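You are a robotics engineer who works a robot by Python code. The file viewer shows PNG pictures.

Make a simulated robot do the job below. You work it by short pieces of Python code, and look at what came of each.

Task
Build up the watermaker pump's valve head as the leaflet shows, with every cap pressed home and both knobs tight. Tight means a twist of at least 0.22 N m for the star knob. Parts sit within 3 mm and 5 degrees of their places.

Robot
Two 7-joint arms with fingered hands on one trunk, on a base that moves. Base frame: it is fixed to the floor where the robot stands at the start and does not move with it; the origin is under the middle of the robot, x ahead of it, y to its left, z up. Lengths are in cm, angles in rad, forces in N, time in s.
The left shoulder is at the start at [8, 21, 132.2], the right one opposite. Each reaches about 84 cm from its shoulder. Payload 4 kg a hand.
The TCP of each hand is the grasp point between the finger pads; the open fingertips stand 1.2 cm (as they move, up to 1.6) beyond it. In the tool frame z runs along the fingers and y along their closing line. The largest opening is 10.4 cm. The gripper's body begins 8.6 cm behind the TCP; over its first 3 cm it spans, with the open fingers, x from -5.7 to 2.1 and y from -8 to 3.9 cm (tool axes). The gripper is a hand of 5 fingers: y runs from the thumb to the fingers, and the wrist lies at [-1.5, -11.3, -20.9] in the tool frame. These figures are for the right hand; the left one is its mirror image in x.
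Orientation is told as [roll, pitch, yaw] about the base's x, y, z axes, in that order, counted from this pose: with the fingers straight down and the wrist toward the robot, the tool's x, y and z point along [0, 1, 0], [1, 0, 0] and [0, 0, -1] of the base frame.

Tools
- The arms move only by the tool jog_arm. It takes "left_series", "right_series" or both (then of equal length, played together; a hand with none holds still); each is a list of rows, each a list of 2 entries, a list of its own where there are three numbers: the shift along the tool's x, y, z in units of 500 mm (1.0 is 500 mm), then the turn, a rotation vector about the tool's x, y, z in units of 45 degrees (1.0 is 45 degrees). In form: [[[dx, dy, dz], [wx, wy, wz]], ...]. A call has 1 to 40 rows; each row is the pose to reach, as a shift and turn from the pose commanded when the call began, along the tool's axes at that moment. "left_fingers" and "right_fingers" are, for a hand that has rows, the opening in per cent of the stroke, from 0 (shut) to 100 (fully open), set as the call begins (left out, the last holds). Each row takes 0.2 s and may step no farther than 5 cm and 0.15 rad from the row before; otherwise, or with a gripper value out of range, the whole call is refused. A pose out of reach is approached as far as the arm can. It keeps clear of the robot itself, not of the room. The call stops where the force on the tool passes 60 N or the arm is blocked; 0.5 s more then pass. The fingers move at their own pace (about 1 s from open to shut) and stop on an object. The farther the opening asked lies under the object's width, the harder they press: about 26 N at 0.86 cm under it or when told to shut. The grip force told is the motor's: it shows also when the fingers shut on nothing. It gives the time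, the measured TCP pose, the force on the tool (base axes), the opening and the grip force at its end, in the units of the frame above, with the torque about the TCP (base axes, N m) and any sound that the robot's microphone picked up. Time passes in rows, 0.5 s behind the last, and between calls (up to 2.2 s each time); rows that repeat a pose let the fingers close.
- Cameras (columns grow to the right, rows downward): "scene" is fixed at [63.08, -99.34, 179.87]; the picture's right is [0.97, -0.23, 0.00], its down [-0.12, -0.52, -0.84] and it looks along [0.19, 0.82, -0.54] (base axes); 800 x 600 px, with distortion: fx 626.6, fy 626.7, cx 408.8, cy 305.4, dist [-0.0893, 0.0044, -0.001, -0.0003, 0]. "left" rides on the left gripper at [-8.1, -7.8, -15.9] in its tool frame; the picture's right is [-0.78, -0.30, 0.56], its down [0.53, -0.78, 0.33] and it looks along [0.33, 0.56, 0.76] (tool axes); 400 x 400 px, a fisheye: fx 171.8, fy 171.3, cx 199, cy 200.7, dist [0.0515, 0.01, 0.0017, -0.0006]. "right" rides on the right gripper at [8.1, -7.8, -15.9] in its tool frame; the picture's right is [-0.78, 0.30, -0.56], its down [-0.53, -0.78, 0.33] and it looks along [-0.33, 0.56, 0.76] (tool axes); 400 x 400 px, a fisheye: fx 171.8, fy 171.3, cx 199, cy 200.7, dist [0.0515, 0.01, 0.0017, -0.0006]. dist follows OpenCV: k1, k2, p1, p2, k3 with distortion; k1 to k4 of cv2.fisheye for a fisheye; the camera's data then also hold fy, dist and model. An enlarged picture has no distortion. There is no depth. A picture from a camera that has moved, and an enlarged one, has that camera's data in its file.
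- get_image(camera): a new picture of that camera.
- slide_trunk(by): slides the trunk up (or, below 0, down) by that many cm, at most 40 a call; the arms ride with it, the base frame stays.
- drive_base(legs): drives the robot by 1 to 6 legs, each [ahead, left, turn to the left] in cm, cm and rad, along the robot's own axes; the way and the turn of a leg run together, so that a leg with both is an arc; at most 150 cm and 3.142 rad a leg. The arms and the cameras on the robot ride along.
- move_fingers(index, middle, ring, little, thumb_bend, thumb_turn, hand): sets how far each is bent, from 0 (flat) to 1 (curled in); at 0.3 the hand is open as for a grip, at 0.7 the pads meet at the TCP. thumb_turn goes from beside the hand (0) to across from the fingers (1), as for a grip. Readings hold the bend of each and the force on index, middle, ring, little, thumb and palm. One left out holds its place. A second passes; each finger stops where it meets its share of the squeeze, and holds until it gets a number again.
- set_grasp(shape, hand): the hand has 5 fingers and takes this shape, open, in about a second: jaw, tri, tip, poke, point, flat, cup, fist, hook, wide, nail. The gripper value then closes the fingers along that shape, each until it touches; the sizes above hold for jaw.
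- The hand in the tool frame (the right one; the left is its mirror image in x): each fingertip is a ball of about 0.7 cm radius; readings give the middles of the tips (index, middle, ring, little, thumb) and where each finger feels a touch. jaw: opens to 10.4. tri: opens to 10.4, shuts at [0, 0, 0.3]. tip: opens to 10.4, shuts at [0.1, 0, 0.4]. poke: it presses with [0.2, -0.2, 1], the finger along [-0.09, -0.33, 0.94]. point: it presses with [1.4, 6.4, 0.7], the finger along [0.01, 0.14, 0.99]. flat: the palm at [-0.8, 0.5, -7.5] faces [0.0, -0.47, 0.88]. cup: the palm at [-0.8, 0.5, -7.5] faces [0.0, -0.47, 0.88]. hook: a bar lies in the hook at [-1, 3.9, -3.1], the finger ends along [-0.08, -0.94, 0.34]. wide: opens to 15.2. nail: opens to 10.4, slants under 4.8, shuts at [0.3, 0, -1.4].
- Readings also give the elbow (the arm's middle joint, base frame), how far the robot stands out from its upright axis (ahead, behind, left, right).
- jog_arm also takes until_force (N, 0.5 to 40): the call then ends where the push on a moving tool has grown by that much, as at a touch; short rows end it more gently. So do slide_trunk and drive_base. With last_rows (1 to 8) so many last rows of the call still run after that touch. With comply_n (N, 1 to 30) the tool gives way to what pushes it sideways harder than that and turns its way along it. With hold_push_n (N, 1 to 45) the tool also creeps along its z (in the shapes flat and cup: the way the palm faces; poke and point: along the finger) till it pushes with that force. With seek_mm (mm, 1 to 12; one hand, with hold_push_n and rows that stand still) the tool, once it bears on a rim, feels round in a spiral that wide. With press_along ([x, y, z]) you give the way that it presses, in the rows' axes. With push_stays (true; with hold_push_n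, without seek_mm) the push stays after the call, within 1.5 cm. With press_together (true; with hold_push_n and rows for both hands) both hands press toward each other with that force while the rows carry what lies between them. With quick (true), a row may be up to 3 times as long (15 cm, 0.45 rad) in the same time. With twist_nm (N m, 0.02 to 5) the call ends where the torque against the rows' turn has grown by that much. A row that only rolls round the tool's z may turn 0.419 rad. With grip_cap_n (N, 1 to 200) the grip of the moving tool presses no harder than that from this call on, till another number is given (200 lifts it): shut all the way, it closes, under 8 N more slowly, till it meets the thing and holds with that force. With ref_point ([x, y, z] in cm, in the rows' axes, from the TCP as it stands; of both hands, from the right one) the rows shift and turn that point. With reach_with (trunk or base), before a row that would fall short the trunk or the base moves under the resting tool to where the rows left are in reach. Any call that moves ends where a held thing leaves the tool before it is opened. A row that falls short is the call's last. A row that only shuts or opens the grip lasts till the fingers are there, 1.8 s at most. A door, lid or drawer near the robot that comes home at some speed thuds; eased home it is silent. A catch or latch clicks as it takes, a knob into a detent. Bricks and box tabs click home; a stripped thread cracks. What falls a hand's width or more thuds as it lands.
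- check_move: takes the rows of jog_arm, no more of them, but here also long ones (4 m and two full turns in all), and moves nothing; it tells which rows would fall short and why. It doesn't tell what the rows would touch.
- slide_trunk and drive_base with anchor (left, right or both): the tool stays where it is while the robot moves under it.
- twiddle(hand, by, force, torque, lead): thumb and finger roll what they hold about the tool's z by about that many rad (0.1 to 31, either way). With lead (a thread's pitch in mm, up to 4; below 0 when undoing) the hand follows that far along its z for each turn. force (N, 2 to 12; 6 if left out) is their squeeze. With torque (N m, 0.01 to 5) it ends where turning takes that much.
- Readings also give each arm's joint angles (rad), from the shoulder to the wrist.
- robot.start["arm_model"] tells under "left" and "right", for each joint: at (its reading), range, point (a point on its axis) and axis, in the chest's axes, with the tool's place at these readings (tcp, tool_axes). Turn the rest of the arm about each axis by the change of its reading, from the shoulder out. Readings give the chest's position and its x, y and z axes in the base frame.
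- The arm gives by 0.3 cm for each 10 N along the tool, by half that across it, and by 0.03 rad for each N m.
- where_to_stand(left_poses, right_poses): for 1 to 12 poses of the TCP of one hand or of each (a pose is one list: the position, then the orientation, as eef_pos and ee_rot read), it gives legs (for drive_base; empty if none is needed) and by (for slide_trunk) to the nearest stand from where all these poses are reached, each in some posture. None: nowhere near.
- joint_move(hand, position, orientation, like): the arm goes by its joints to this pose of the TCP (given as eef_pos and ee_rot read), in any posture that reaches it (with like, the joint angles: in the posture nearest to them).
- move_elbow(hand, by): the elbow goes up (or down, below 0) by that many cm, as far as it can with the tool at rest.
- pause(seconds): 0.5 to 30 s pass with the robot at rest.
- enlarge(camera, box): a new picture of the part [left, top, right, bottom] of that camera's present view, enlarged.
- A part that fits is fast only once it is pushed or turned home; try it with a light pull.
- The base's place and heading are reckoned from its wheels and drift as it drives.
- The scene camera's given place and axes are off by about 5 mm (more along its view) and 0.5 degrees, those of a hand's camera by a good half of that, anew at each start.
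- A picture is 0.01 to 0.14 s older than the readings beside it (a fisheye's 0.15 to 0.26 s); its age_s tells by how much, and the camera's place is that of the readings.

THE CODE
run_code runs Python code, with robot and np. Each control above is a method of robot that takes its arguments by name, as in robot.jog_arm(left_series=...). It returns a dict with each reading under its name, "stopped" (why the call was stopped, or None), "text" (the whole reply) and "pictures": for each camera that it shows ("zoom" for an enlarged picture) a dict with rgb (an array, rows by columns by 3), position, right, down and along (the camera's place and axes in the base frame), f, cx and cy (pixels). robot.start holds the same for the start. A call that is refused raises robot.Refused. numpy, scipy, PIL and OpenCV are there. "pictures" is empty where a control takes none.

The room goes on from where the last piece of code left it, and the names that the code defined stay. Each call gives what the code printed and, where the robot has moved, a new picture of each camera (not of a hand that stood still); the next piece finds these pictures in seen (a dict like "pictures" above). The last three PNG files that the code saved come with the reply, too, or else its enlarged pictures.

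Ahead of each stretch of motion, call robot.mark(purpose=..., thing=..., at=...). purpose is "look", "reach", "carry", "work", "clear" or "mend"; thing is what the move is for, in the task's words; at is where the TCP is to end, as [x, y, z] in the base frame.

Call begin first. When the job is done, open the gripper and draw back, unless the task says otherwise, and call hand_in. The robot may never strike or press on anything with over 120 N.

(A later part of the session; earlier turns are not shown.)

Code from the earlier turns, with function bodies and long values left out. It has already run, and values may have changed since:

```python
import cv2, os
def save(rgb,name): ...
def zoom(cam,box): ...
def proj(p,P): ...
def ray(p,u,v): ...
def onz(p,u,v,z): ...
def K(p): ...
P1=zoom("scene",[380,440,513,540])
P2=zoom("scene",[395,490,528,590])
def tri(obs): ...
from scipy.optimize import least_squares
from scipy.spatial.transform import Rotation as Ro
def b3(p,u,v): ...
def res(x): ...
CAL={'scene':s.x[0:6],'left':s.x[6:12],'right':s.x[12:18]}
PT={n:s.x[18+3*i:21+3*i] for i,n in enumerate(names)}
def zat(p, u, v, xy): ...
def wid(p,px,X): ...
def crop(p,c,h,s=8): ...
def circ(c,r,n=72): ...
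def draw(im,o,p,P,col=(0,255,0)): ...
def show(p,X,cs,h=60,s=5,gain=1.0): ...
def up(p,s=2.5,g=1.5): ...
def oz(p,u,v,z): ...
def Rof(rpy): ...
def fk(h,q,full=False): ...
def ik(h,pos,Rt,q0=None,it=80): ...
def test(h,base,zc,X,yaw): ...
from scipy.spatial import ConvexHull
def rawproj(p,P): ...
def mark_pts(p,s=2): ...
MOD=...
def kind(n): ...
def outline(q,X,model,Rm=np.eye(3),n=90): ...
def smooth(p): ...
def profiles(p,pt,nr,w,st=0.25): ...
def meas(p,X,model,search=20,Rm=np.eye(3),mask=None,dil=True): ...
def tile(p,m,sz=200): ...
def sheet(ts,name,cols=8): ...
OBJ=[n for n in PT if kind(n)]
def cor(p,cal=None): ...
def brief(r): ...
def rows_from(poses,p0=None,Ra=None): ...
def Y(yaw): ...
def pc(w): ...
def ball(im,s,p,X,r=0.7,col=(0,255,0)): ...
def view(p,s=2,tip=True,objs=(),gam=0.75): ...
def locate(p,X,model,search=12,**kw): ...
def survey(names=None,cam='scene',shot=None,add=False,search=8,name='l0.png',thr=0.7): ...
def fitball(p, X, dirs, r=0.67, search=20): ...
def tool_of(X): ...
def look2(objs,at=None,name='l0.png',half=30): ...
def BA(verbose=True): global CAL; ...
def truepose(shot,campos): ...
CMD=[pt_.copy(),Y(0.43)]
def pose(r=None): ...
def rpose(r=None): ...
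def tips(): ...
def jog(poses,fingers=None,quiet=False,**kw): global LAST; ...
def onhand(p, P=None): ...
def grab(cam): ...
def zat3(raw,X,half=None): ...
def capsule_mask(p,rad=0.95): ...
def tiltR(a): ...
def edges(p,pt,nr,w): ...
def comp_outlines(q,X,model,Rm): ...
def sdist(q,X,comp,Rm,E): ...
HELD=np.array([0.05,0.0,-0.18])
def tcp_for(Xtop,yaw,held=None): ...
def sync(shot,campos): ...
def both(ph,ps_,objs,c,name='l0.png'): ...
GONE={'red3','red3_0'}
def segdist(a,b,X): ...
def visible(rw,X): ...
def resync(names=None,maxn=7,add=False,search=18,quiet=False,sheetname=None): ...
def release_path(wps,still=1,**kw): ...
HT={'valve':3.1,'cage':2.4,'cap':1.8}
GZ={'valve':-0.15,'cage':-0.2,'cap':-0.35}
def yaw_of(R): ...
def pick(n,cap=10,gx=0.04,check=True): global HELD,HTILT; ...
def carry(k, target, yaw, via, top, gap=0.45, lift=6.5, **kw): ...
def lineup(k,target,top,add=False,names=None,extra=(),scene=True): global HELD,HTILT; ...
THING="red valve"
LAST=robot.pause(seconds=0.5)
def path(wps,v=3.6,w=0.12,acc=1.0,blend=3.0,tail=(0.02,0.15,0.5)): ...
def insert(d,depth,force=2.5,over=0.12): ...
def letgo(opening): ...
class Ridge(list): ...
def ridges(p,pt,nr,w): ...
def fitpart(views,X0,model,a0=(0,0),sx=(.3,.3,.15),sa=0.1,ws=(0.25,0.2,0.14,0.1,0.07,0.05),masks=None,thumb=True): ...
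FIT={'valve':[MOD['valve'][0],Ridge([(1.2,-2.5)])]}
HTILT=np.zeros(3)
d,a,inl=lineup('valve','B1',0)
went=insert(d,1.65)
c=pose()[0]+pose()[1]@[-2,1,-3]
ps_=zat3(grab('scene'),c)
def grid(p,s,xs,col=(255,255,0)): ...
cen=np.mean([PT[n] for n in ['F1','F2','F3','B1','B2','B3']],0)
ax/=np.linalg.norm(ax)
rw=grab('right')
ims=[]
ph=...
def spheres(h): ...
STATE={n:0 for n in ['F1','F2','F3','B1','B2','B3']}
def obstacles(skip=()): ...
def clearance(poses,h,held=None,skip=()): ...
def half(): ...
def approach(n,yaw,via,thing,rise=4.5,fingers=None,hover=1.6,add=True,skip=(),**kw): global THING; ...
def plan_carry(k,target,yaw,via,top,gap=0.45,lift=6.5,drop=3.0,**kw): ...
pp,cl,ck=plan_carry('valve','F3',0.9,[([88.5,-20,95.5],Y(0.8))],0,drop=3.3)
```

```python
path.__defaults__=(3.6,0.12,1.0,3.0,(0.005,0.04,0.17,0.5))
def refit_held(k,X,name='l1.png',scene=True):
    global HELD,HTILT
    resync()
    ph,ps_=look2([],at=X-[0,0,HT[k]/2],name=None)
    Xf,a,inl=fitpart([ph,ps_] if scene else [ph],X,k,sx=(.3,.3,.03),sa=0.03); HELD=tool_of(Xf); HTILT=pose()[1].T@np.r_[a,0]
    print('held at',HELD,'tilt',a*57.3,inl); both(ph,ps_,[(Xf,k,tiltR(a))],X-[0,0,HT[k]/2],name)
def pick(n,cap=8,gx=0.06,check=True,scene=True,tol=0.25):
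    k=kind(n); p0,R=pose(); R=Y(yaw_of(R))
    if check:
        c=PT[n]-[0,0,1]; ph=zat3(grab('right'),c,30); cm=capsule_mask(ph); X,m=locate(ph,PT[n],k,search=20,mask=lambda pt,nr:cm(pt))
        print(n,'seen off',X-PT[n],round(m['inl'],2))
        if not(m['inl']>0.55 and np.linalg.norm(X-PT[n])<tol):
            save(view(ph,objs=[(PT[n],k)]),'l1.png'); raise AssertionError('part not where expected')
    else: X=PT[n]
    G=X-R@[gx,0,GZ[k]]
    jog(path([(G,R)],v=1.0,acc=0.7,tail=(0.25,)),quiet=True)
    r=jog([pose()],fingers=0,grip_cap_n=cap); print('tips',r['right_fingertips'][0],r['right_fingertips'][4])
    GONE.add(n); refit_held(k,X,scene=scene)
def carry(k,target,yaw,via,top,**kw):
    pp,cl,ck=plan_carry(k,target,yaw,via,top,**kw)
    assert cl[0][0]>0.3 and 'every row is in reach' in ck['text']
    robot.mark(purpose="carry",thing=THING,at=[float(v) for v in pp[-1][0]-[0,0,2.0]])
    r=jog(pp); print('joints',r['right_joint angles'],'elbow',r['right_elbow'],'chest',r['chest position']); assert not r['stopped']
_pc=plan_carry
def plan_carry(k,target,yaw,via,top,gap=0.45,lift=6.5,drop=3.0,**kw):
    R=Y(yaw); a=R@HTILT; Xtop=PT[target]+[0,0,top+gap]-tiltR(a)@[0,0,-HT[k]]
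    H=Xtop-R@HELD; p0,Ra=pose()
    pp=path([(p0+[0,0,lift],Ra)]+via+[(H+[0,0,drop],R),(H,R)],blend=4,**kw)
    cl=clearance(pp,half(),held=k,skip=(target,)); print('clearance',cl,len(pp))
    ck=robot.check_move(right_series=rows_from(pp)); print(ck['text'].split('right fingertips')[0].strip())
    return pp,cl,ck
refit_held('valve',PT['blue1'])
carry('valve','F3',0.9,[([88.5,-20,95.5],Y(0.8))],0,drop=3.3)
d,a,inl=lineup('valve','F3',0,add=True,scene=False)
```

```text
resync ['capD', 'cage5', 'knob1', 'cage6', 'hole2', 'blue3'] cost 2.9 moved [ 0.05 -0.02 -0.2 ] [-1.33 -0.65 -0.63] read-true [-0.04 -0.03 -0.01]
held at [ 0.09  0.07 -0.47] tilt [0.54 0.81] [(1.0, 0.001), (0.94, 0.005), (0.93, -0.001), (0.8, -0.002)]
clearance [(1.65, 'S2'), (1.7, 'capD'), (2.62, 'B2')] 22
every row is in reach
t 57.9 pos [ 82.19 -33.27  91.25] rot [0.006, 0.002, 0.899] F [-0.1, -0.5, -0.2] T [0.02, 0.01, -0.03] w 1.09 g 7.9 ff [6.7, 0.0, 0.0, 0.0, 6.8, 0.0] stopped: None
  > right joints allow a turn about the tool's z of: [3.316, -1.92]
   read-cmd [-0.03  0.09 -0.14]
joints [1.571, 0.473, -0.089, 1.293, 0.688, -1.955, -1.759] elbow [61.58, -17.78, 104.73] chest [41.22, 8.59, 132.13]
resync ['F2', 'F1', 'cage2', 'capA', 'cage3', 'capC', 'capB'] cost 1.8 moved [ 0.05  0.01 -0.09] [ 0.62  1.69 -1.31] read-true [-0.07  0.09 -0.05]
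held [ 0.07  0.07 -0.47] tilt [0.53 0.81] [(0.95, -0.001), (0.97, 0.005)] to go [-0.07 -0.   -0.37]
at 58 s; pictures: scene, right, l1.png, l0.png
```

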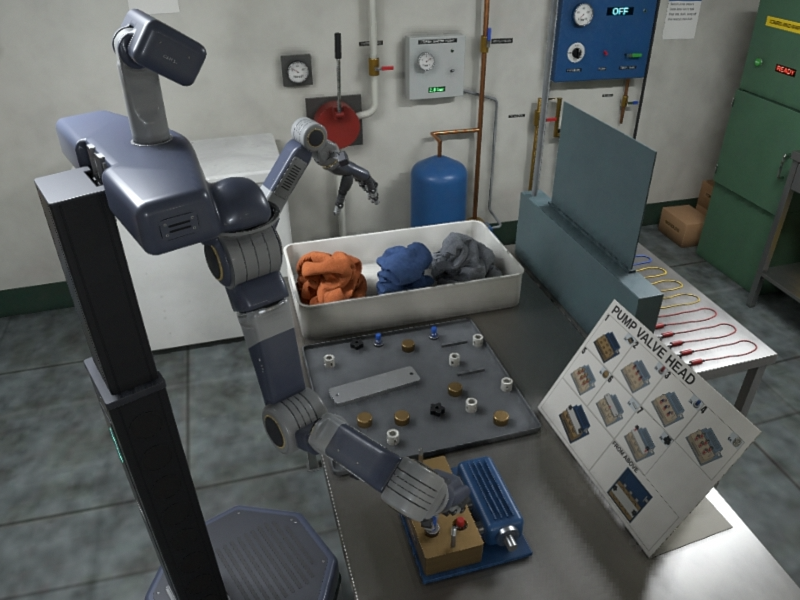

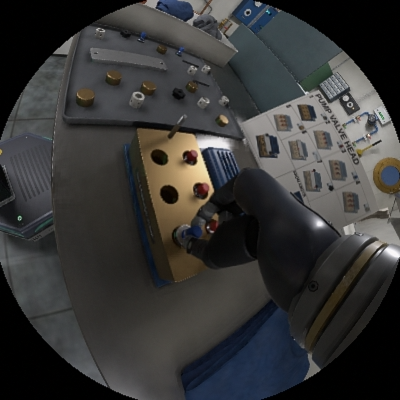

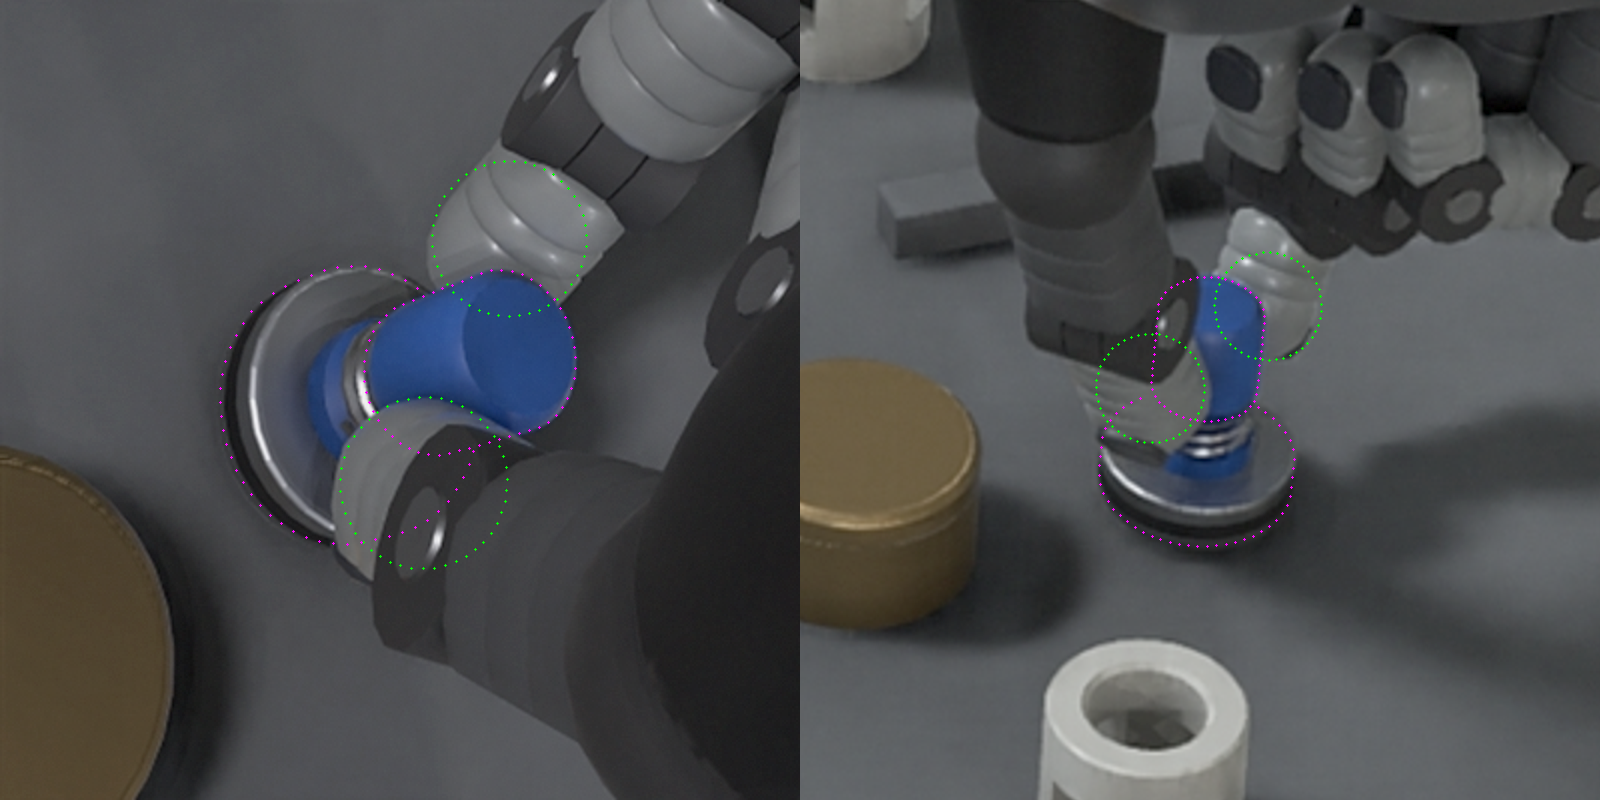

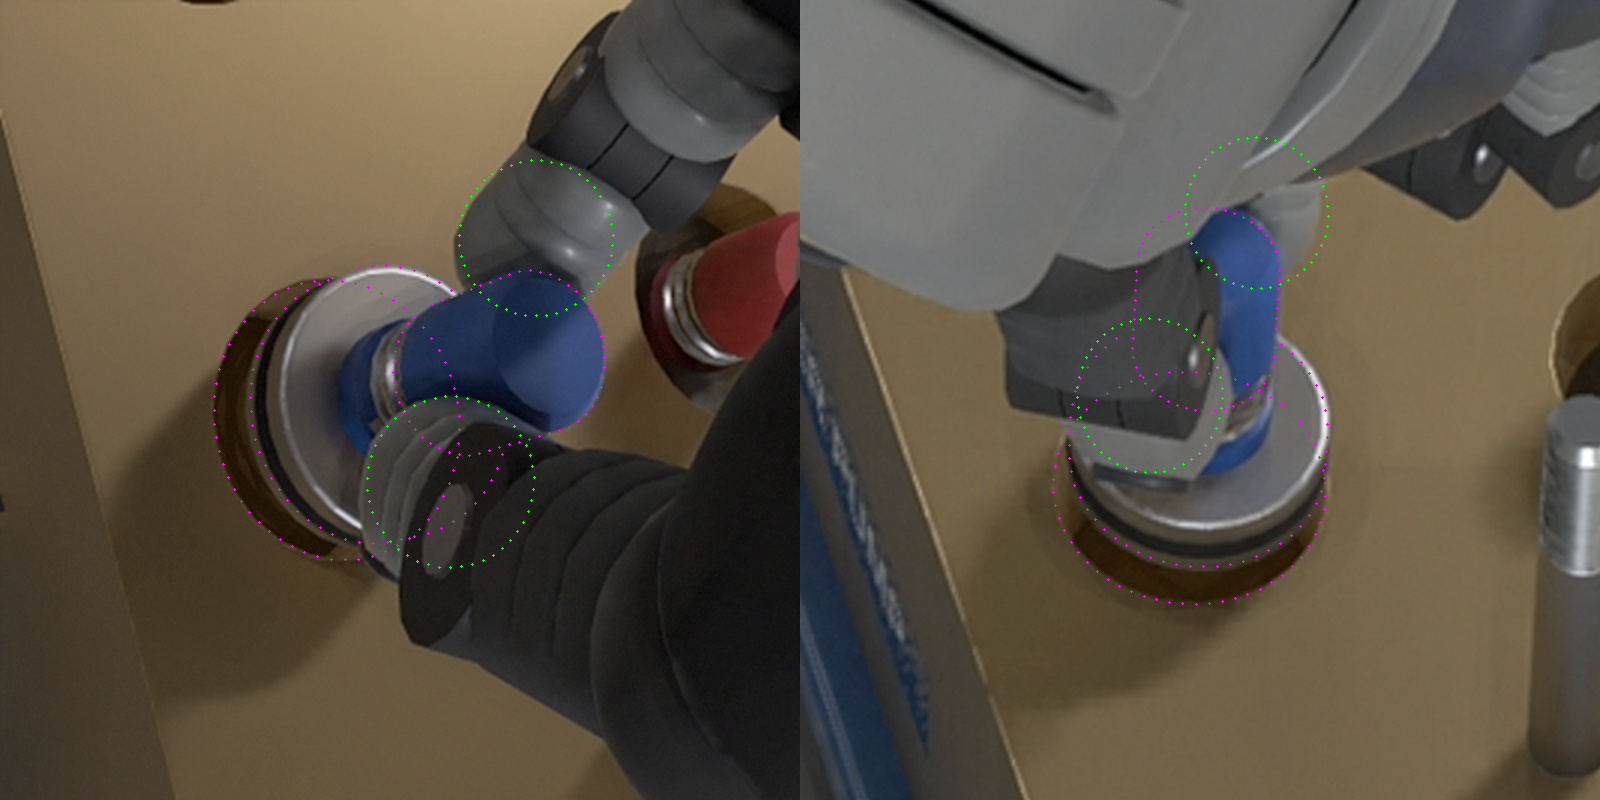

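```python
went=insert(d,1.55,over=0.03)
assert went>1.35
STATE['F3']=1
letgo(3.0)
approach('blue3',0.6,[([89,-17,95],Y(0.7))],"blue valve",skip=('F3',),rise=5)
pick('blue3')
carry('valve','F2',0.45,[([88.5,-19,96],Y(0.48))],0,drop=4)
d,a,inl=lineup('valve','F2',0,add=True)
```

```text
t 60.0 pos [ 82.28 -33.31  89.44] rot [0.006, 0.002, 0.899] F [0.1, -0.1, 0.2] T [0.01, -0.02, 0.0] w 1.09 g 8.2 ff [7.1, 0.0, 0.0, 0.0, 7.4, 0.0] stopped: stopped in row 7 (right hand): the force on the tool changed by as much as was asked; the commanded pose now lies on the row's line, as far along as the tool got
  > right joints allow a turn about the tool's z of: [5.236, -1.92]
  > stopped in row 7 (right hand): the force on the tool changed by as much as was asked; the commanded pose now lies on the row's line, as far along as the tool got
went in 1.5 of 1.55
opened 3.31 [0.3, 0.0, 0.1, 0.0, 0.0, 0.1] [-0.5, 0.4, 0.1]
clearance [(0.83, 'S2'), (2.17, 'S1'), (2.36, 'B2')] 27
t 67.6 pos [99.28 29.38 87.29] rot [-0.001, 0.003, 0.605] F [0.2, -0.4, 0.2] T [0.02, -0.01, 0.02] w 3.15 g 0.0 ff [0.0, 0.0, 0.0, 0.0, 0.1, 0.0] stopped: None
  > right joints allow a turn about the tool's z of: [1.396, -1.396]
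   read-cmd [0.04 0.2  0.19]
joints [0.087, 0.628, -0.679, 1.042, 0.145, -0.949, 0.391] elbow [72.68, -2.88, 106.78] chest [41.09, 8.89, 132.12]
resync ['capF', 'blue2', 'hole2', 'capD'] cost 1.8 moved [-0.12  0.17  0.19] [-0.21  0.45  1.24] read-true [ 0.16  0.03 -0.  ]
blue3 seen off [ 0.03 -0.02  0.  ] 0.83
t 70.4 pos [99.27 28.95 85.36] rot [-0.001, 0.003, 0.605] F [0.3, 0.6, -0.4] T [0.01, -0.03, -0.02] w 1.15 g 8.3 ff [7.5, 0.0, 0.0, 0.0, 7.4, 0.0] stopped: None
  > right joints allow a turn about the tool's z of: [1.222, -1.222]
   read-cmd [-0.04 -0.17 -0.14]
tips [0.13, 1.03, 0.37] [-0.01, -1.26, 0.35]
resync ['cage5', 'capF'] cost 0.1 moved [-0.02 -0.08 -0.03] [-0.06  0.09 -0.16] read-true [-0.02 -0.08 -0.11]
held at [ 0.16 -0.2  -0.3 ] tilt [ 0.95 -0.54] [(1.0, 0.005), (0.85, -0.002), (0.92, -0.011), (0.73, -0.002)]
clearance [(2.05, 'S1'), (2.54, 'B2'), (3.2, 'B1')] 26
every row is in reach
t 75.8 pos [ 82.09 -28.01  91.5 ] rot [0.006, 0.003, 0.449] F [-0.5, 0.0, -0.4] T [-0.01, 0.05, 0.02] w 0.98 g 7.7 ff [7.7, 0.0, 0.0, 0.0, 7.8, 0.1] stopped: None
  > right joints allow a turn about the tool's z of: [2.618, -2.793]
   read-cmd [ 0.04 -0.26 -0.05]
joints [1.466, 0.168, 0.021, 1.679, 0.654, -1.756, -1.351] elbow [58.57, -9.53, 101.99] chest [41.08, 8.71, 132.18]
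resync ['F1', 'cage2', 'capC', 'cage3', 'knob1', 'capE', 'capD'] cost 1.9 moved [ 0.04 -0.2   0.02] [0.37 1.64 0.63] read-true [-0.   -0.06 -0.07]
held [ 0.14 -0.14 -0.22] tilt [ 1.6  -1.81] [(0.96, 0.004), (0.91, 0.004), (0.93, -0.0), (1.0, 0.001)] to go [-0.16  0.16 -0.38]
at 76 s; pictures: scene, right, l1.png, l0.png
```

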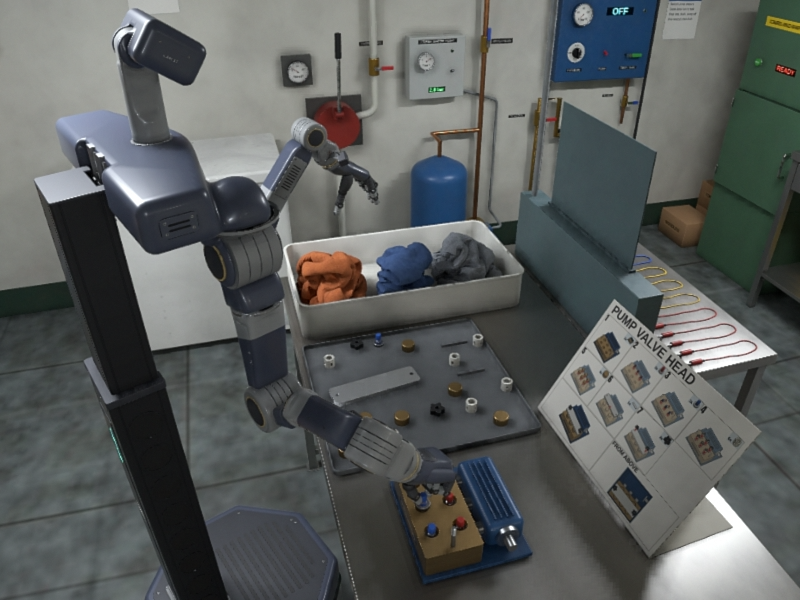

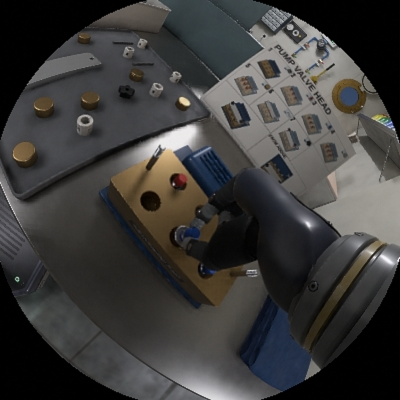

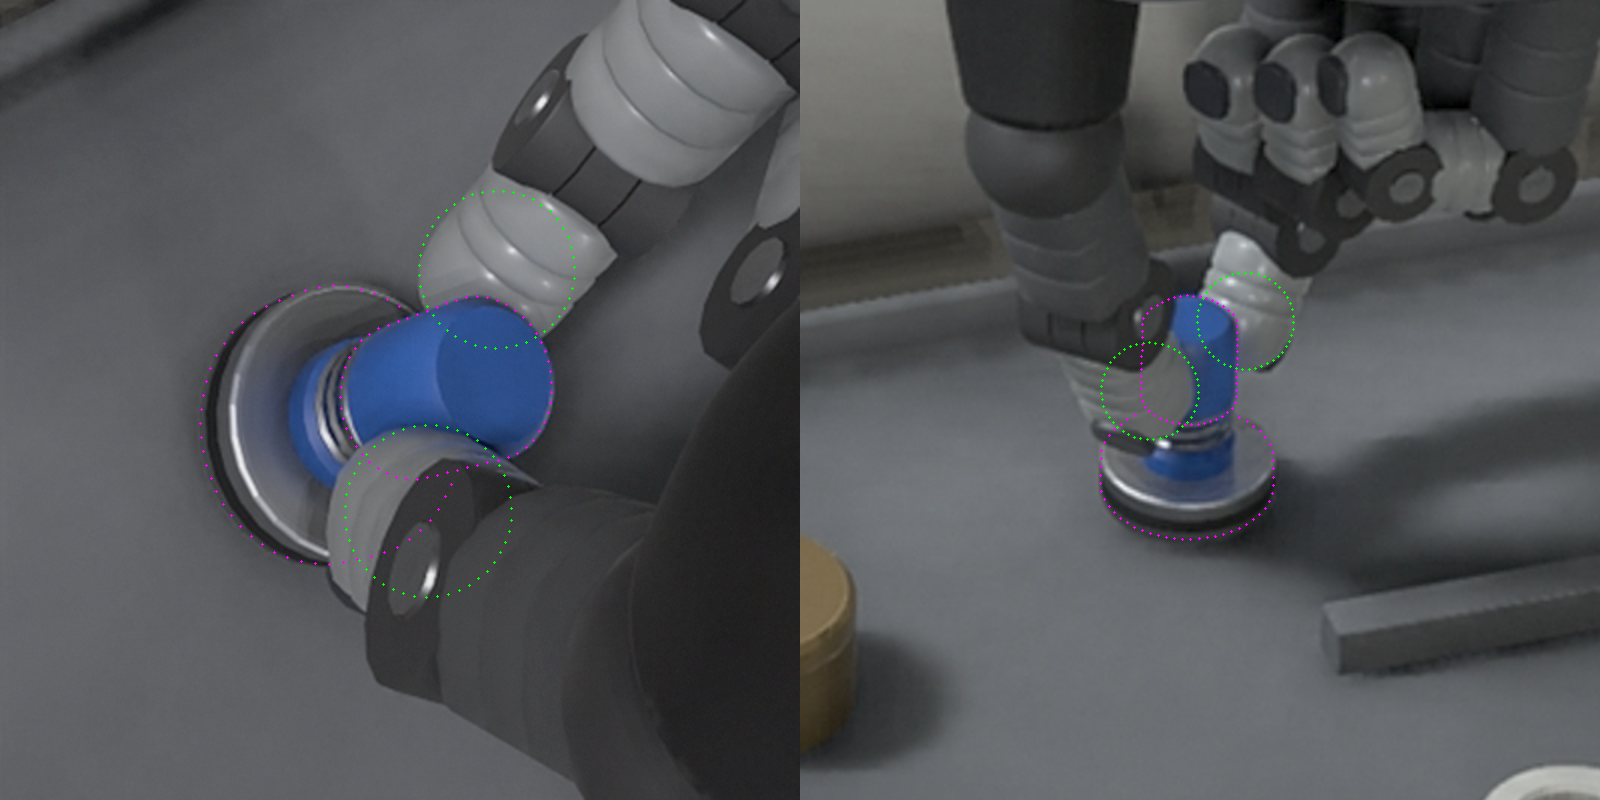

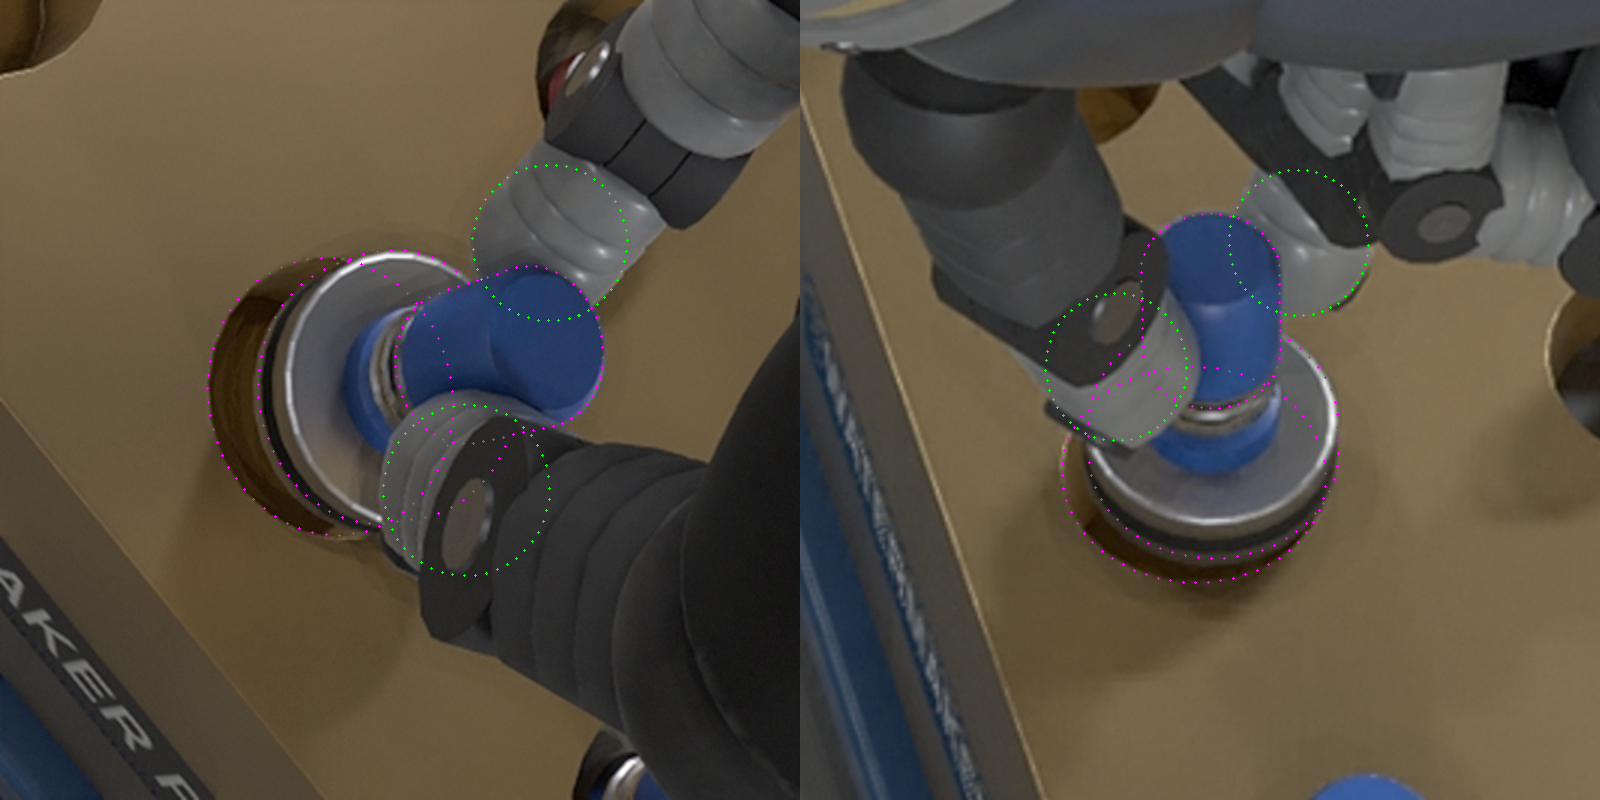

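```python
went=insert(d,1.62,over=0.05)
assert went>1.35
STATE['F2']=1
letgo(3.0)
approach('blue2',0.6,[([82.2,-14,95.5],Y(0.5))],"blue valve",skip=('F2',),rise=6)
pick('blue2')
carry('valve','F1',0.35,[([80.5,-13,97.3],Y(0.38))],0,drop=5.5)
d,a,inl=lineup('valve','F1',0,add=True)
```

```text
t 78.2 pos [ 81.85 -27.75  89.4 ] rot [0.006, 0.003, 0.449] F [0.9, -1.0, -0.7] T [-0.01, 0.0, -0.01] w 0.97 g 7.9 ff [7.7, 0.0, 0.0, 0.1, 7.9, 0.1] stopped: stopped in row 9 (right hand): the force on the tool changed by as much as was asked; the commanded pose now lies on the row's line, as far along as the tool got
  > right joints allow a turn about the tool's z of: [2.793, -2.793]
  > stopped in row 9 (right hand): the force on the tool changed by as much as was asked; the commanded pose now lies on the row's line, as far along as the tool got
went in 1.78 of 1.62
opened 3.21 [0.0, 0.0, 0.0, 0.0, 0.0, 0.1] [-0.9, -0.4, -0.4]
clearance [(1.12, 'B2'), (1.17, 'S1'), (2.38, 'knob2')] 25
t 84.9 pos [84.45 29.6  87.3 ] rot [0.002, -0.003, 0.604] F [0.2, 0.7, -1.3] T [0.02, 0.02, -0.01] w 3.2 g 0.1 ff [0.1, 0.0, 0.0, 0.1, 0.0, 0.0] stopped: None
  > right joints allow a turn about the tool's z of: [2.269, -2.618]
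   read-cmd [-0.13  0.22  0.2 ]
joints [0.312, 0.45, -1.227, 1.464, -0.035, -1.147, 0.819] elbow [69.09, -7.37, 104.76] chest [41.1, 8.86, 132.28]
resync ['knob2', 'cage'] cost 1.7 moved [-0.07  0.15  0.16] [0.01 0.4  1.16] read-true [-0.06  0.07  0.04]
blue2 seen off [-0.05 -0.05  0.  ] 0.83
t 87.7 pos [84.57 29.26 85.52] rot [0.002, -0.003, 0.604] F [0.2, 0.4, -0.4] T [-0.03, 0.02, 0.0] w 0.85 g 7.4 ff [7.1, 0.0, 0.0, 0.0, 7.1, 0.1] stopped: None
  > right joints allow a turn about the tool's z of: [2.094, -2.443]
   read-cmd [-0.   -0.03  0.02]
tips [0.03, 1.13, 0.37] [-0.01, -1.17, 0.34]
resync ['knob2'] cost 0.0 moved [ 0.   -0.04  0.01] [-0.06 -0.01 -0.02] read-true [-0.    0.01  0.02]
held at [ 0.13 -0.06 -0.22] tilt [0.26 0.31] [(0.85, -0.015), (0.91, 0.005), (0.68, 0.022), (0.57, -0.001)]
clearance [(1.33, 'S1'), (2.47, 'knob2'), (2.56, 'B1')] 24
every row is in reach
t 92.7 pos [ 81.72 -22.24  91.54] rot [0.002, 0.004, 0.349] F [0.9, 0.6, -1.1] T [-0.04, 0.02, -0.01] w 0.85 g 8.2 ff [7.2, 0.0, 0.0, 0.0, 7.2, 0.0] stopped: None
  > right joints allow a turn about the tool's z of: [2.269, -0.698]
   read-cmd [ 0.05 -0.07 -0.08]
joints [1.283, -0.038, 0.099, 1.888, 0.625, -1.639, -1.19] elbow [55.2, -4.54, 102.42] chest [41.13, 8.73, 132.29]
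resync ['cage2', 'capA', 'capC', 'cage3', 'capB', 'knob1', 'capE'] cost 1.1 moved [-0.01 -0.02 -0.06] [-0.07  0.73 -0.08] read-true [ 0.06 -0.05 -0.02]
held [ 0.07 -0.   -0.08] tilt [-0.06  0.04] [(0.9, -0.004), (0.77, 0.003), (0.88, -0.0), (0.99, 0.002)] to go [-0.08  0.07 -0.24]
at 93 s; pictures: scene, right, l1.png, l0.png
```

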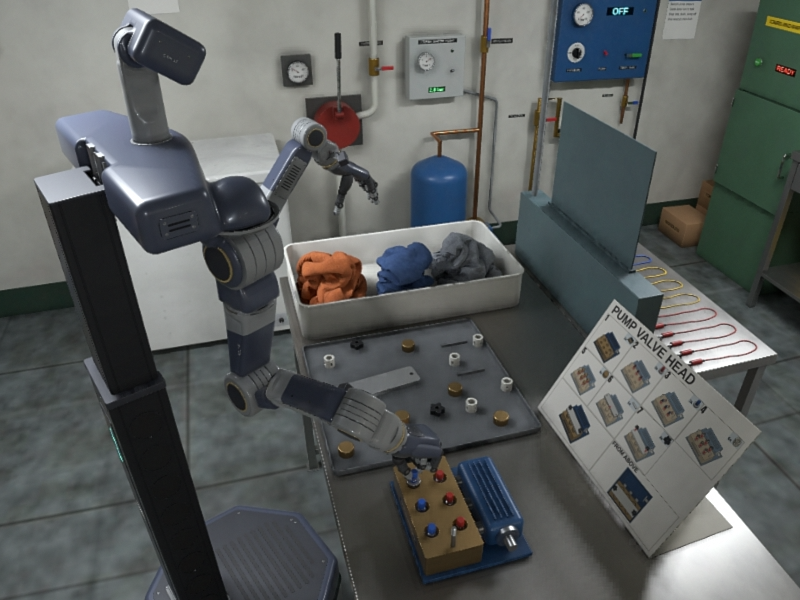

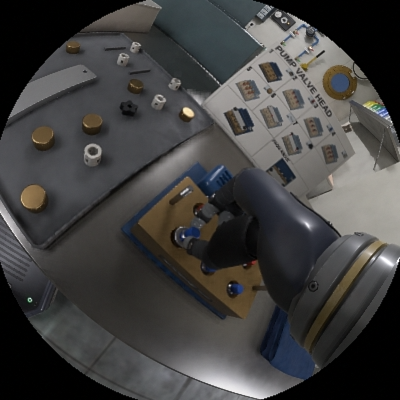

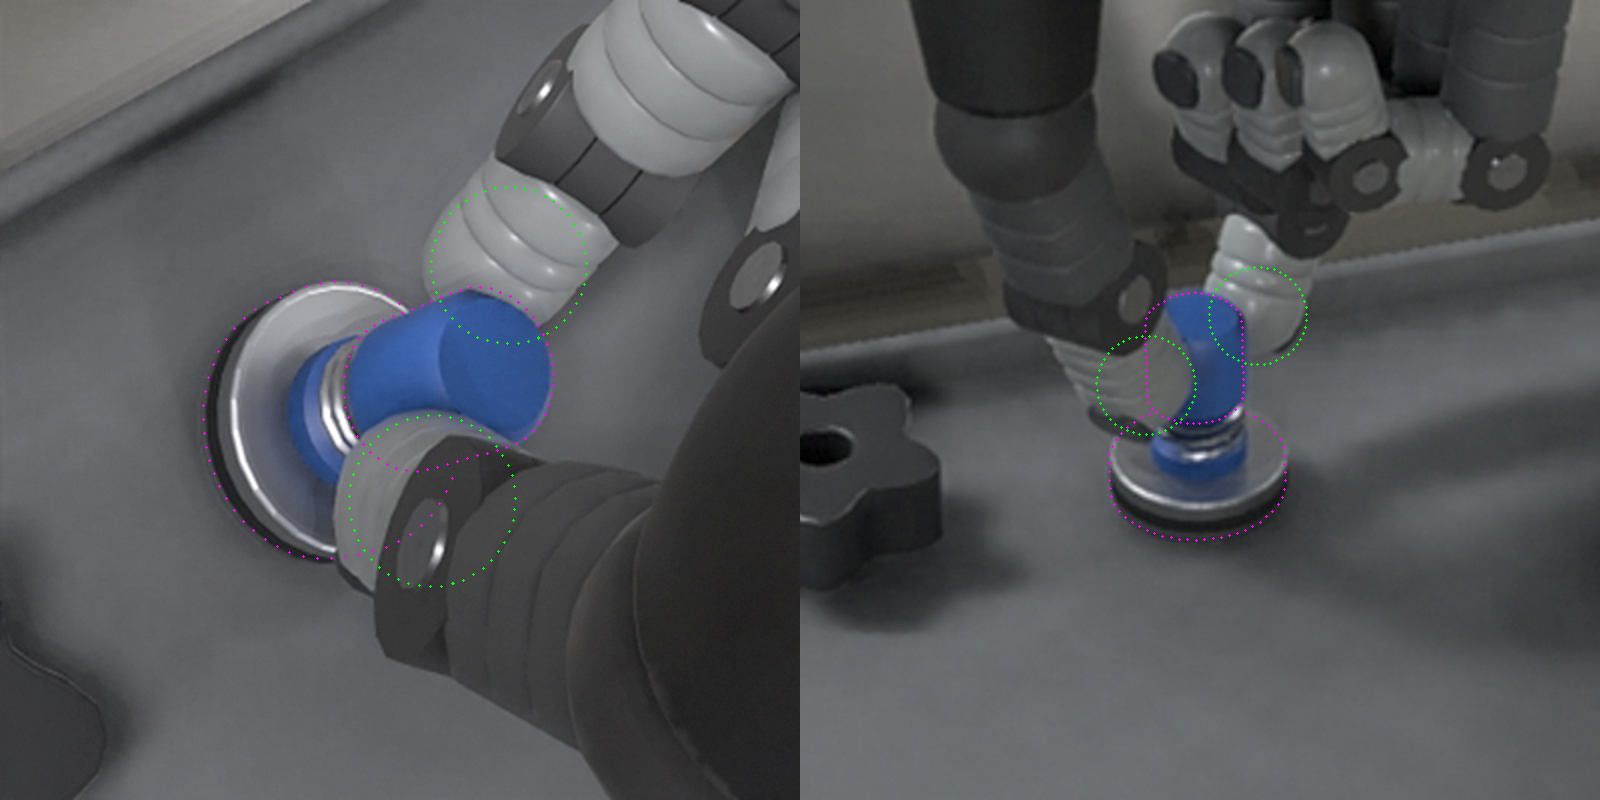

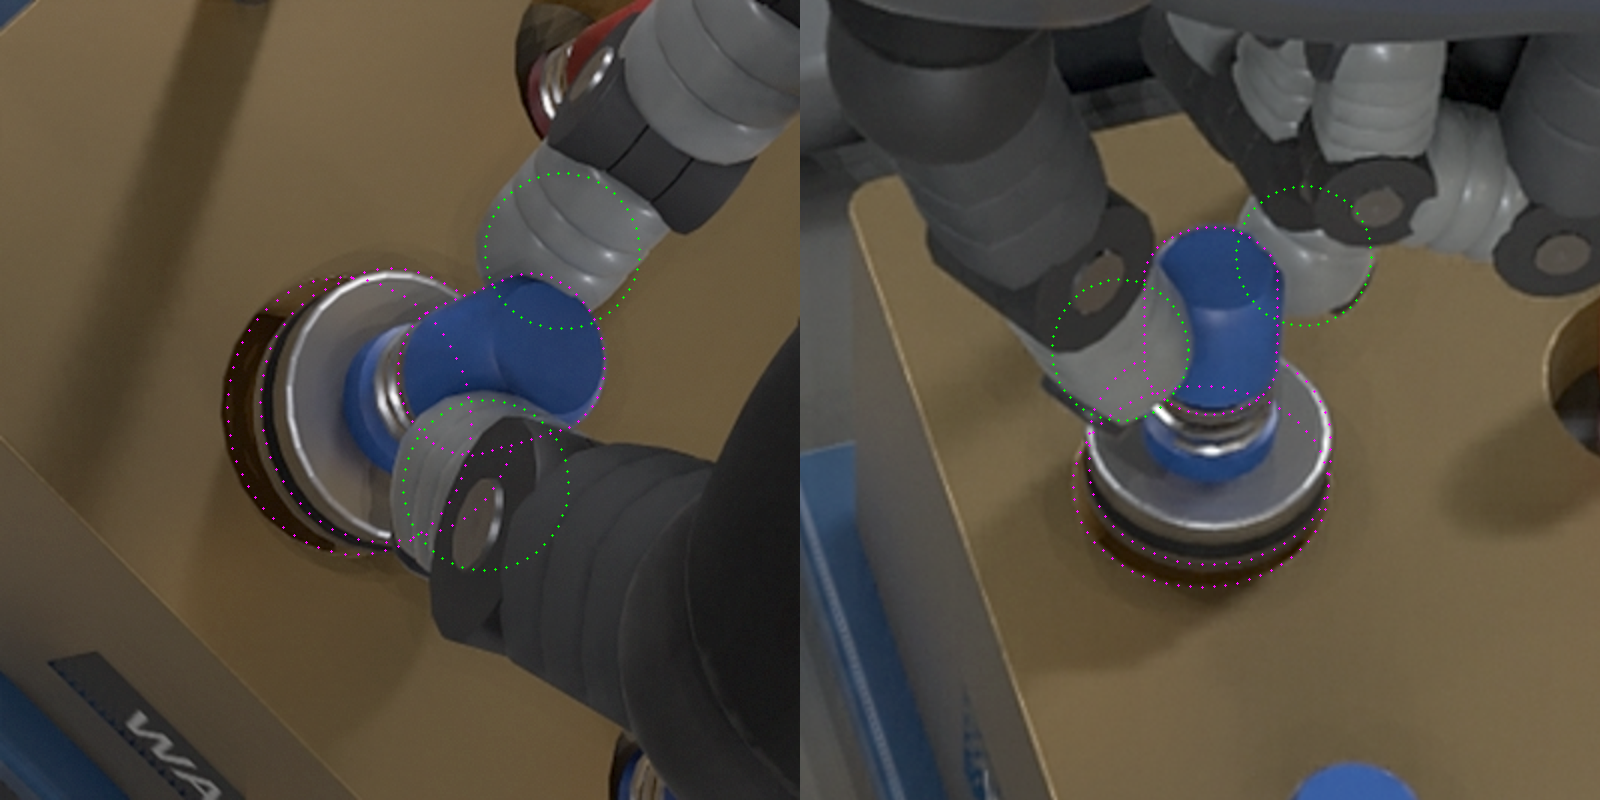

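```python
went=insert(d+[-0.03,0.03,0],1.65,over=0.05)
assert went>1.35
STATE['F1']=1
letgo(3.0)
GZ['cage']=-0.17
approach('cage2',0.3,[([80,-14,95],Y(0.32))],"cage",skip=('F1',),rise=5.3,fingers=pc(4.2))
sraw=grab('scene'); pz=zat3(sraw,cen+[0,0,1]); objs=[]
for n in ['F1','F2','F3','B1','B2','B3']:
    X,a,inl=fitpart([pz],PT[n]+[0,0,1.47],[MOD['valve'][0]],sx=(.1,.03,.3),sa=0.01,thumb=False); m=meas(pz,PT[n],MOD['bore'],search=3)
    print(n,X-PT[n],inl,m['off']/m['scale'],round(m['inl'],2)); objs.append((X,[MOD['valve'][0]]))
save(view(pz,1.5,tip=False,objs=objs),'l0.png')
```

```text
t 94.8 pos [ 81.64 -22.    89.62] rot [0.002, 0.002, 0.349] F [0.0, -0.5, 1.6] T [-0.02, 0.0, -0.02] w 0.85 g 7.6 ff [7.2, 0.0, 0.1, 0.1, 7.6, 0.1] stopped: None
  > right joints allow a turn about the tool's z of: [2.443, -3.316]
went in 1.7 of 1.65
opened 2.74 [0.0, 0.0, 0.0, 0.0, 0.1, 0.1] [-0.1, 0.6, 0.0]
clearance [(0.29, 'S1'), (0.81, 'B1'), (2.69, 'capC')] 14
t 99.5 pos [81.26 -4.98 86.35] rot [0.004, 0.003, 0.301] F [0.0, 0.2, -0.4] T [-0.01, 0.01, 0.05] w 3.98 g 0.0 ff [0.1, 0.0, 0.1, 0.1, 0.0, 0.1] stopped: None
  > right joints allow a turn about the tool's z of: [1.047, -1.571]
   read-cmd [0.08 0.09 0.02]
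joints [1.152, -0.531, -0.291, 2.019, 0.349, -1.065, -0.902] elbow [43.96, 3.47, 107.08] chest [41.06, 8.72, 132.24]
resync ['capC', 'capB', 'capA', 'knob1', 'cage3', 'capD', 'hole2'] cost 1.9 moved [0.13 0.12 0.14] [0.7  0.66 0.28] read-true [-0.05 -0.03 -0.12]
F1 [-0.01  0.    1.5 ] [(0.92, -0.004)] [ 0.01 -0.01] 0.83
F2 [-0.04  0.    1.46] [(0.93, -0.0)] [ 0.01 -0.01] 0.83
F3 [ 0.03 -0.    1.5 ] [(0.96, -0.0)] [ 0.01 -0.01] 0.84
B1 [-0.05  0.    1.41] [(0.96, 0.004)] [ 0.01 -0.  ] 0.83
B2 [-0.01 -0.    1.46] [(0.94, 0.009)] [ 0.01 -0.  ] 0.82
B3 [ 0.07 -0.    1.42] [(1.0, 0.001)] [ 0.01 -0.  ] 0.77
at 100 s; pictures: scene, right, l0.png
```

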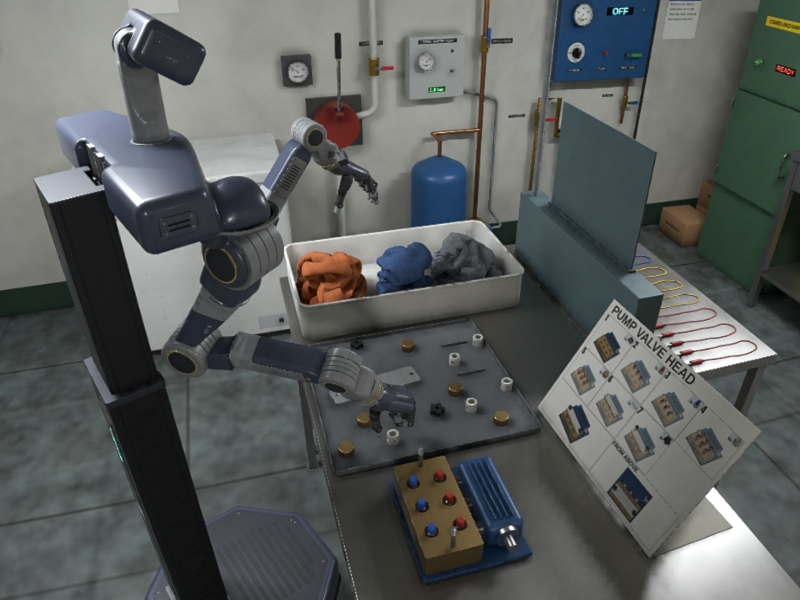

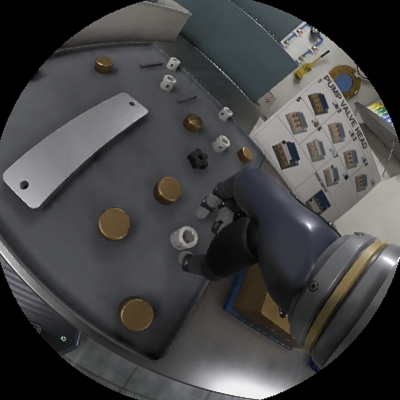

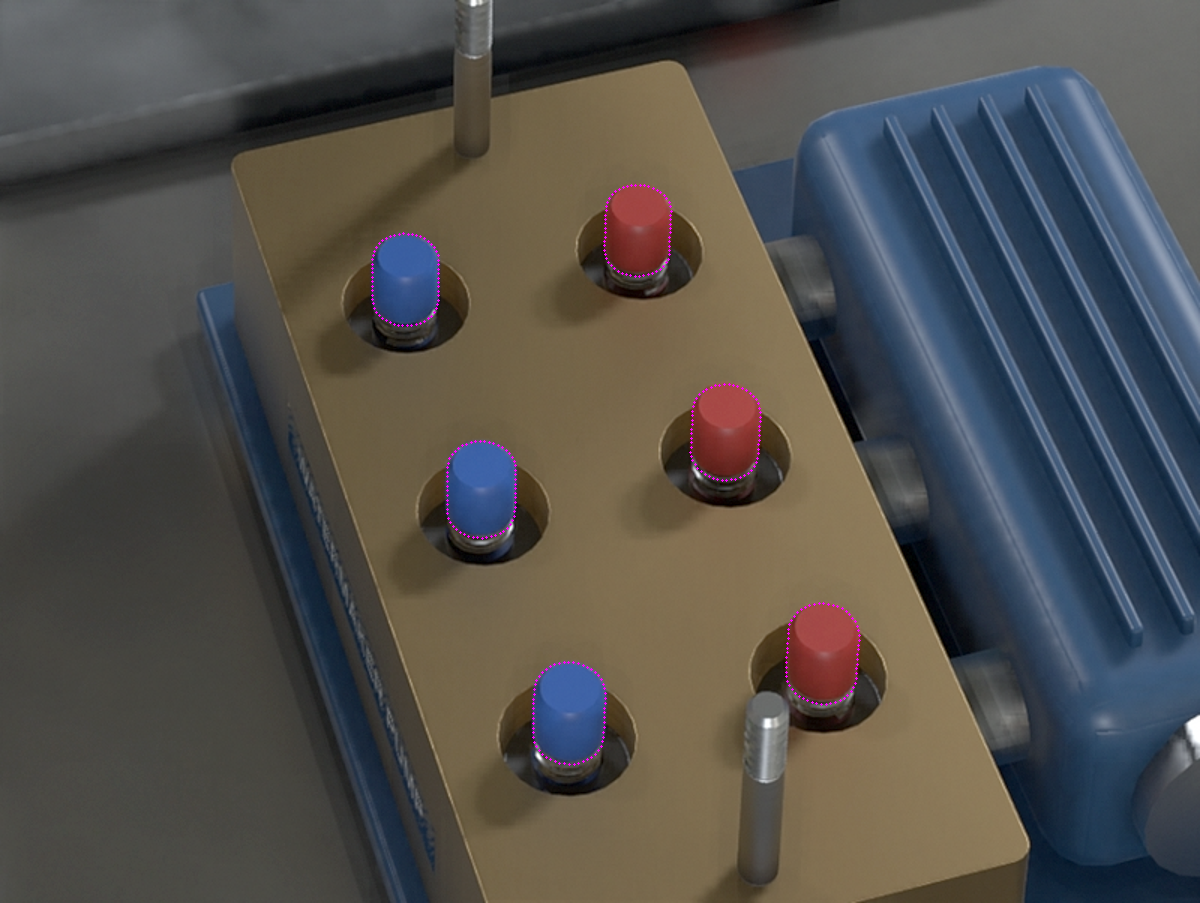

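```python
STEM={}
for n in STATE:
    X,a,inl=fitpart([pz],PT[n]+[0,0,1.46],[MOD['valve'][0]],sx=(.1,.1,.01),sa=0.01,thumb=False); STEM[n]=X-PT[n]; print(n,STEM[n])
MOD['stud']=[[(0.29,0),(0.395,-0.11),(0.395,-4.84)]]
MOD['cage']=[[(1.22,0),(1.28,-0.06),(1.28,-2.34),(1.23,-2.4)]]
FIT['cage']=[[(0.82,0)],MOD['cage'][0]]
def hull_eq(q,X,comp,Rm=np.eye(3)):
    return ConvexHull(proj(q,np.vstack([circ([0,0,dz],r,40) for r,dz in comp])@Rm.T+X)).equations
INB={1:[(0.69,1.5),(0.69,-1)],2:[(1.28,1.4),(1.28,0.25)],3:[(1.7,1.9),(1.7,0)]}
def occl_mask(p,n,held=None):
    q=cor(p); eqs=[]; cm=capsule_mask(p)
    for b,s in STATE.items():
        if s and not(b==n and s==3): eqs.append(hull_eq(q,PT[b],INB[s]))
    if held:
        p0,R=pose()
        for comp in MOD[held]: eqs.append(hull_eq(q,p0+R@HELD,comp))
    def f(pt,nr):
        ok=cm(pt)
        for eq in eqs: ok&=((pt@eq[:,:2].T+eq[:,2]).max(1)>5)
        return ok
    return f
LM={}   # further landmarks: name -> (place, model, sd)
def resync(names=None,maxn=8,add=False,search=16,quiet=False,sheetname=None,held=None):
    rw=grab('right'); p0,R=pose()
    if names is None:
        names=[n for n in OBJ+['S1','S2']+list(LM) if n not in GONE and STATE.get(n,0)<2 and visible(rw,PT[n]-[0,0,0.5])]
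        names.sort(key=lambda n:np.linalg.norm(PT[n]-p0)+(0 if kind(n) in('bore','cage',None) else 5)); names=names[:maxn]
    ob=[];ts=[]
    for n in names:
        k=kind(n) or ('stud' if n[0]=='S' else LM[n]); p=zat3(rw,PT[n]-[0,0,{'bore':0,'stud':2.4}.get(k,1)],30)
        try: m=meas(p,PT[n],MOD[k],search=search,mask=occl_mask(p,n,held) if k in('bore','stud') else None,dil=k not in('bore','stud'))
        except Exception as e: m=None
        if m and m['inl']>0.68 and len(m['pt'])>22: m['k']=k; ob.append((n,p,m)); ts.append(tile(p,m))
        p.pop('sm',None)
    if sheetname and ts: sheet(ts,sheetname)
    rp=rpose()[0]; c=rw['position']
    def res(x):
        cal=dict(CAL,shot={'x':x}); r=[]
        for n,p,m in ob:
            r.append((proj(cor(dict(p,shot='x'),cal),PT[n])-m['uv'])/np.hypot(0.4,m['scale']*{'bore':0.012,'cage':0.02,'cap':0.03,'valve':0.03}.get(m['k'],0.025)))
        pn=c+x[:3]+Ro.from_rotvec(x[3:]).apply(p0-c)
        return np.concatenate(r+[x[:3]/0.2,x[3:]/0.002,(pn-rp-[0,0,0.07])/0.12])
    s=least_squares(res,np.zeros(6),loss='cauchy',f_scale=2,x_scale=[1,1,1,.02,.02,.02]); x=s.x
    Q=Ro.from_rotvec(x[3:]).as_matrix(); pn=c+x[:3]+Q@(p0-c)
    CMD[0],CMD[1]=pn,Q@R
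    if not quiet: print('resync',[n for n,_,_ in ob],'cost',round(s.cost,1),'moved',pn-p0,x[3:]*1e3,'read-true',rp-pn)
    return s.cost
def lineup(k,target,top,add=False,names=None,extra=(),scene=True,aim=(0,0),sheetname=None):
    global HELD,HTILT
    resync(names,held=k,sheetname=sheetname)
    p0,R=pose(); Xh=p0+R@HELD; a0=(R@HTILT)[:2]; c=Xh-[0,0,HT[k]*0.85]
    ph,ps_=look2([],at=c,name=None)
    X,a,inl=fitpart([ph,ps_] if scene else [ph],Xh,k,a0=a0,sx=(.2,.2,.1) if scene else (.2,.2,.03),sa=0.05 if scene else 0.03)
    HELD=tool_of(X); HTILT=R.T@np.r_[a,0]
    bot=X+tiltR(a)@[0,0,-HT[k]]; d=PT[target]+[aim[0],aim[1],top]-bot
    print('held',HELD,'tilt',a*57.3,inl,'to go',d)
    both(ph,ps_,[(X,k,tiltR(a)),(PT[target],'bore')]+list(extra),c)
    return d,a,inl
def cage_lineup(t,**kw): return lineup('cage',t,1.46,aim=STEM[t][:2]*0.5,extra=[(PT[t]+STEM[t],[MOD['valve'][0]])],**kw)
pick('cage2',cap=8)
carry('cage','F1',0.33,[([80,-13,96.8],Y(0.32))],1.46,gap=0.4,lift=9,drop=4.5)
d,a,inl=cage_lineup('F1',sheetname='l2.png')
```

```text
F1 [0.   0.04 1.46]
F2 [-0.04  0.    1.46]
F3 [0.04 0.03 1.46]
B1 [-0.06 -0.04  1.46]
B2 [-0.01 -0.    1.46]
B3 [ 0.05 -0.03  1.46]
cage2 seen off [0.01 0.03 0.  ] 1.0
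t 102.1 pos [81.07 -5.13 84.65] rot [0.004, 0.003, 0.301] F [-0.7, -0.4, 0.4] T [-0.02, -0.01, 0.0] w 1.77 g 7.9 ff [7.7, 0.0, 0.0, 0.1, 7.7, 0.1] stopped: None
  > right joints allow a turn about the tool's z of: [1.047, -1.745]
   read-cmd [-0.14 -0.03 -0.08]
tips [0.07, 1.53, 0.35] [-0.03, -1.85, 0.32]
resync ['capC', 'capB', 'capA', 'knob1', 'cage3', 'hole2', 'capE'] cost 1.4 moved [-0.06  0.02 -0.07] [ 0.59  2.13 -0.18] read-true [-0.08 -0.05 -0.01]
held at [ 0.02 -0.24 -0.33] tilt [ 0.78 -0.34] [(0.9, 0.003), (0.99, -0.002), (0.79, 0.0), (0.8, 0.001)]
clearance [(1.45, 'S1'), (2.5, 'capC'), (2.58, 'B1')] 15
every row is in reach
t 105.3 pos [ 81.69 -22.13  91.95] rot [0.002, -0.003, 0.333] F [0.4, 0.4, 0.3] T [-0.01, 0.01, 0.02] w 1.78 g 7.9 ff [7.7, 0.0, 0.0, 0.0, 7.8, 0.0] stopped: None
  > right joints allow a turn about the tool's z of: [2.269, -0.698]
   read-cmd [-0.09 -0.1  -0.28]
joints [1.304, -0.044, 0.08, 1.909, 0.627, -1.642, -1.168] elbow [55.1, -4.39, 102.36] chest [41.15, 8.62, 132.21]
resync ['F1', 'capA', 'capC', 'cage3', 'capB', 'knob1', 'capE', 'capD'] cost 4.5 moved [ 0.   -0.14  0.02] [ 0.6  -2.5   2.22] read-true [-0.09  0.04 -0.3 ]
held [-0.01 -0.2  -0.31] tilt [0.7  0.25] [(0.77, -0.013), (1.0, 0.002), (0.82, 0.004), (0.84, -0.001)] to go [-0.02  0.18 -0.4 ]
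at 105 s; pictures: scene, right, l1.png, l2.png, l0.png
```

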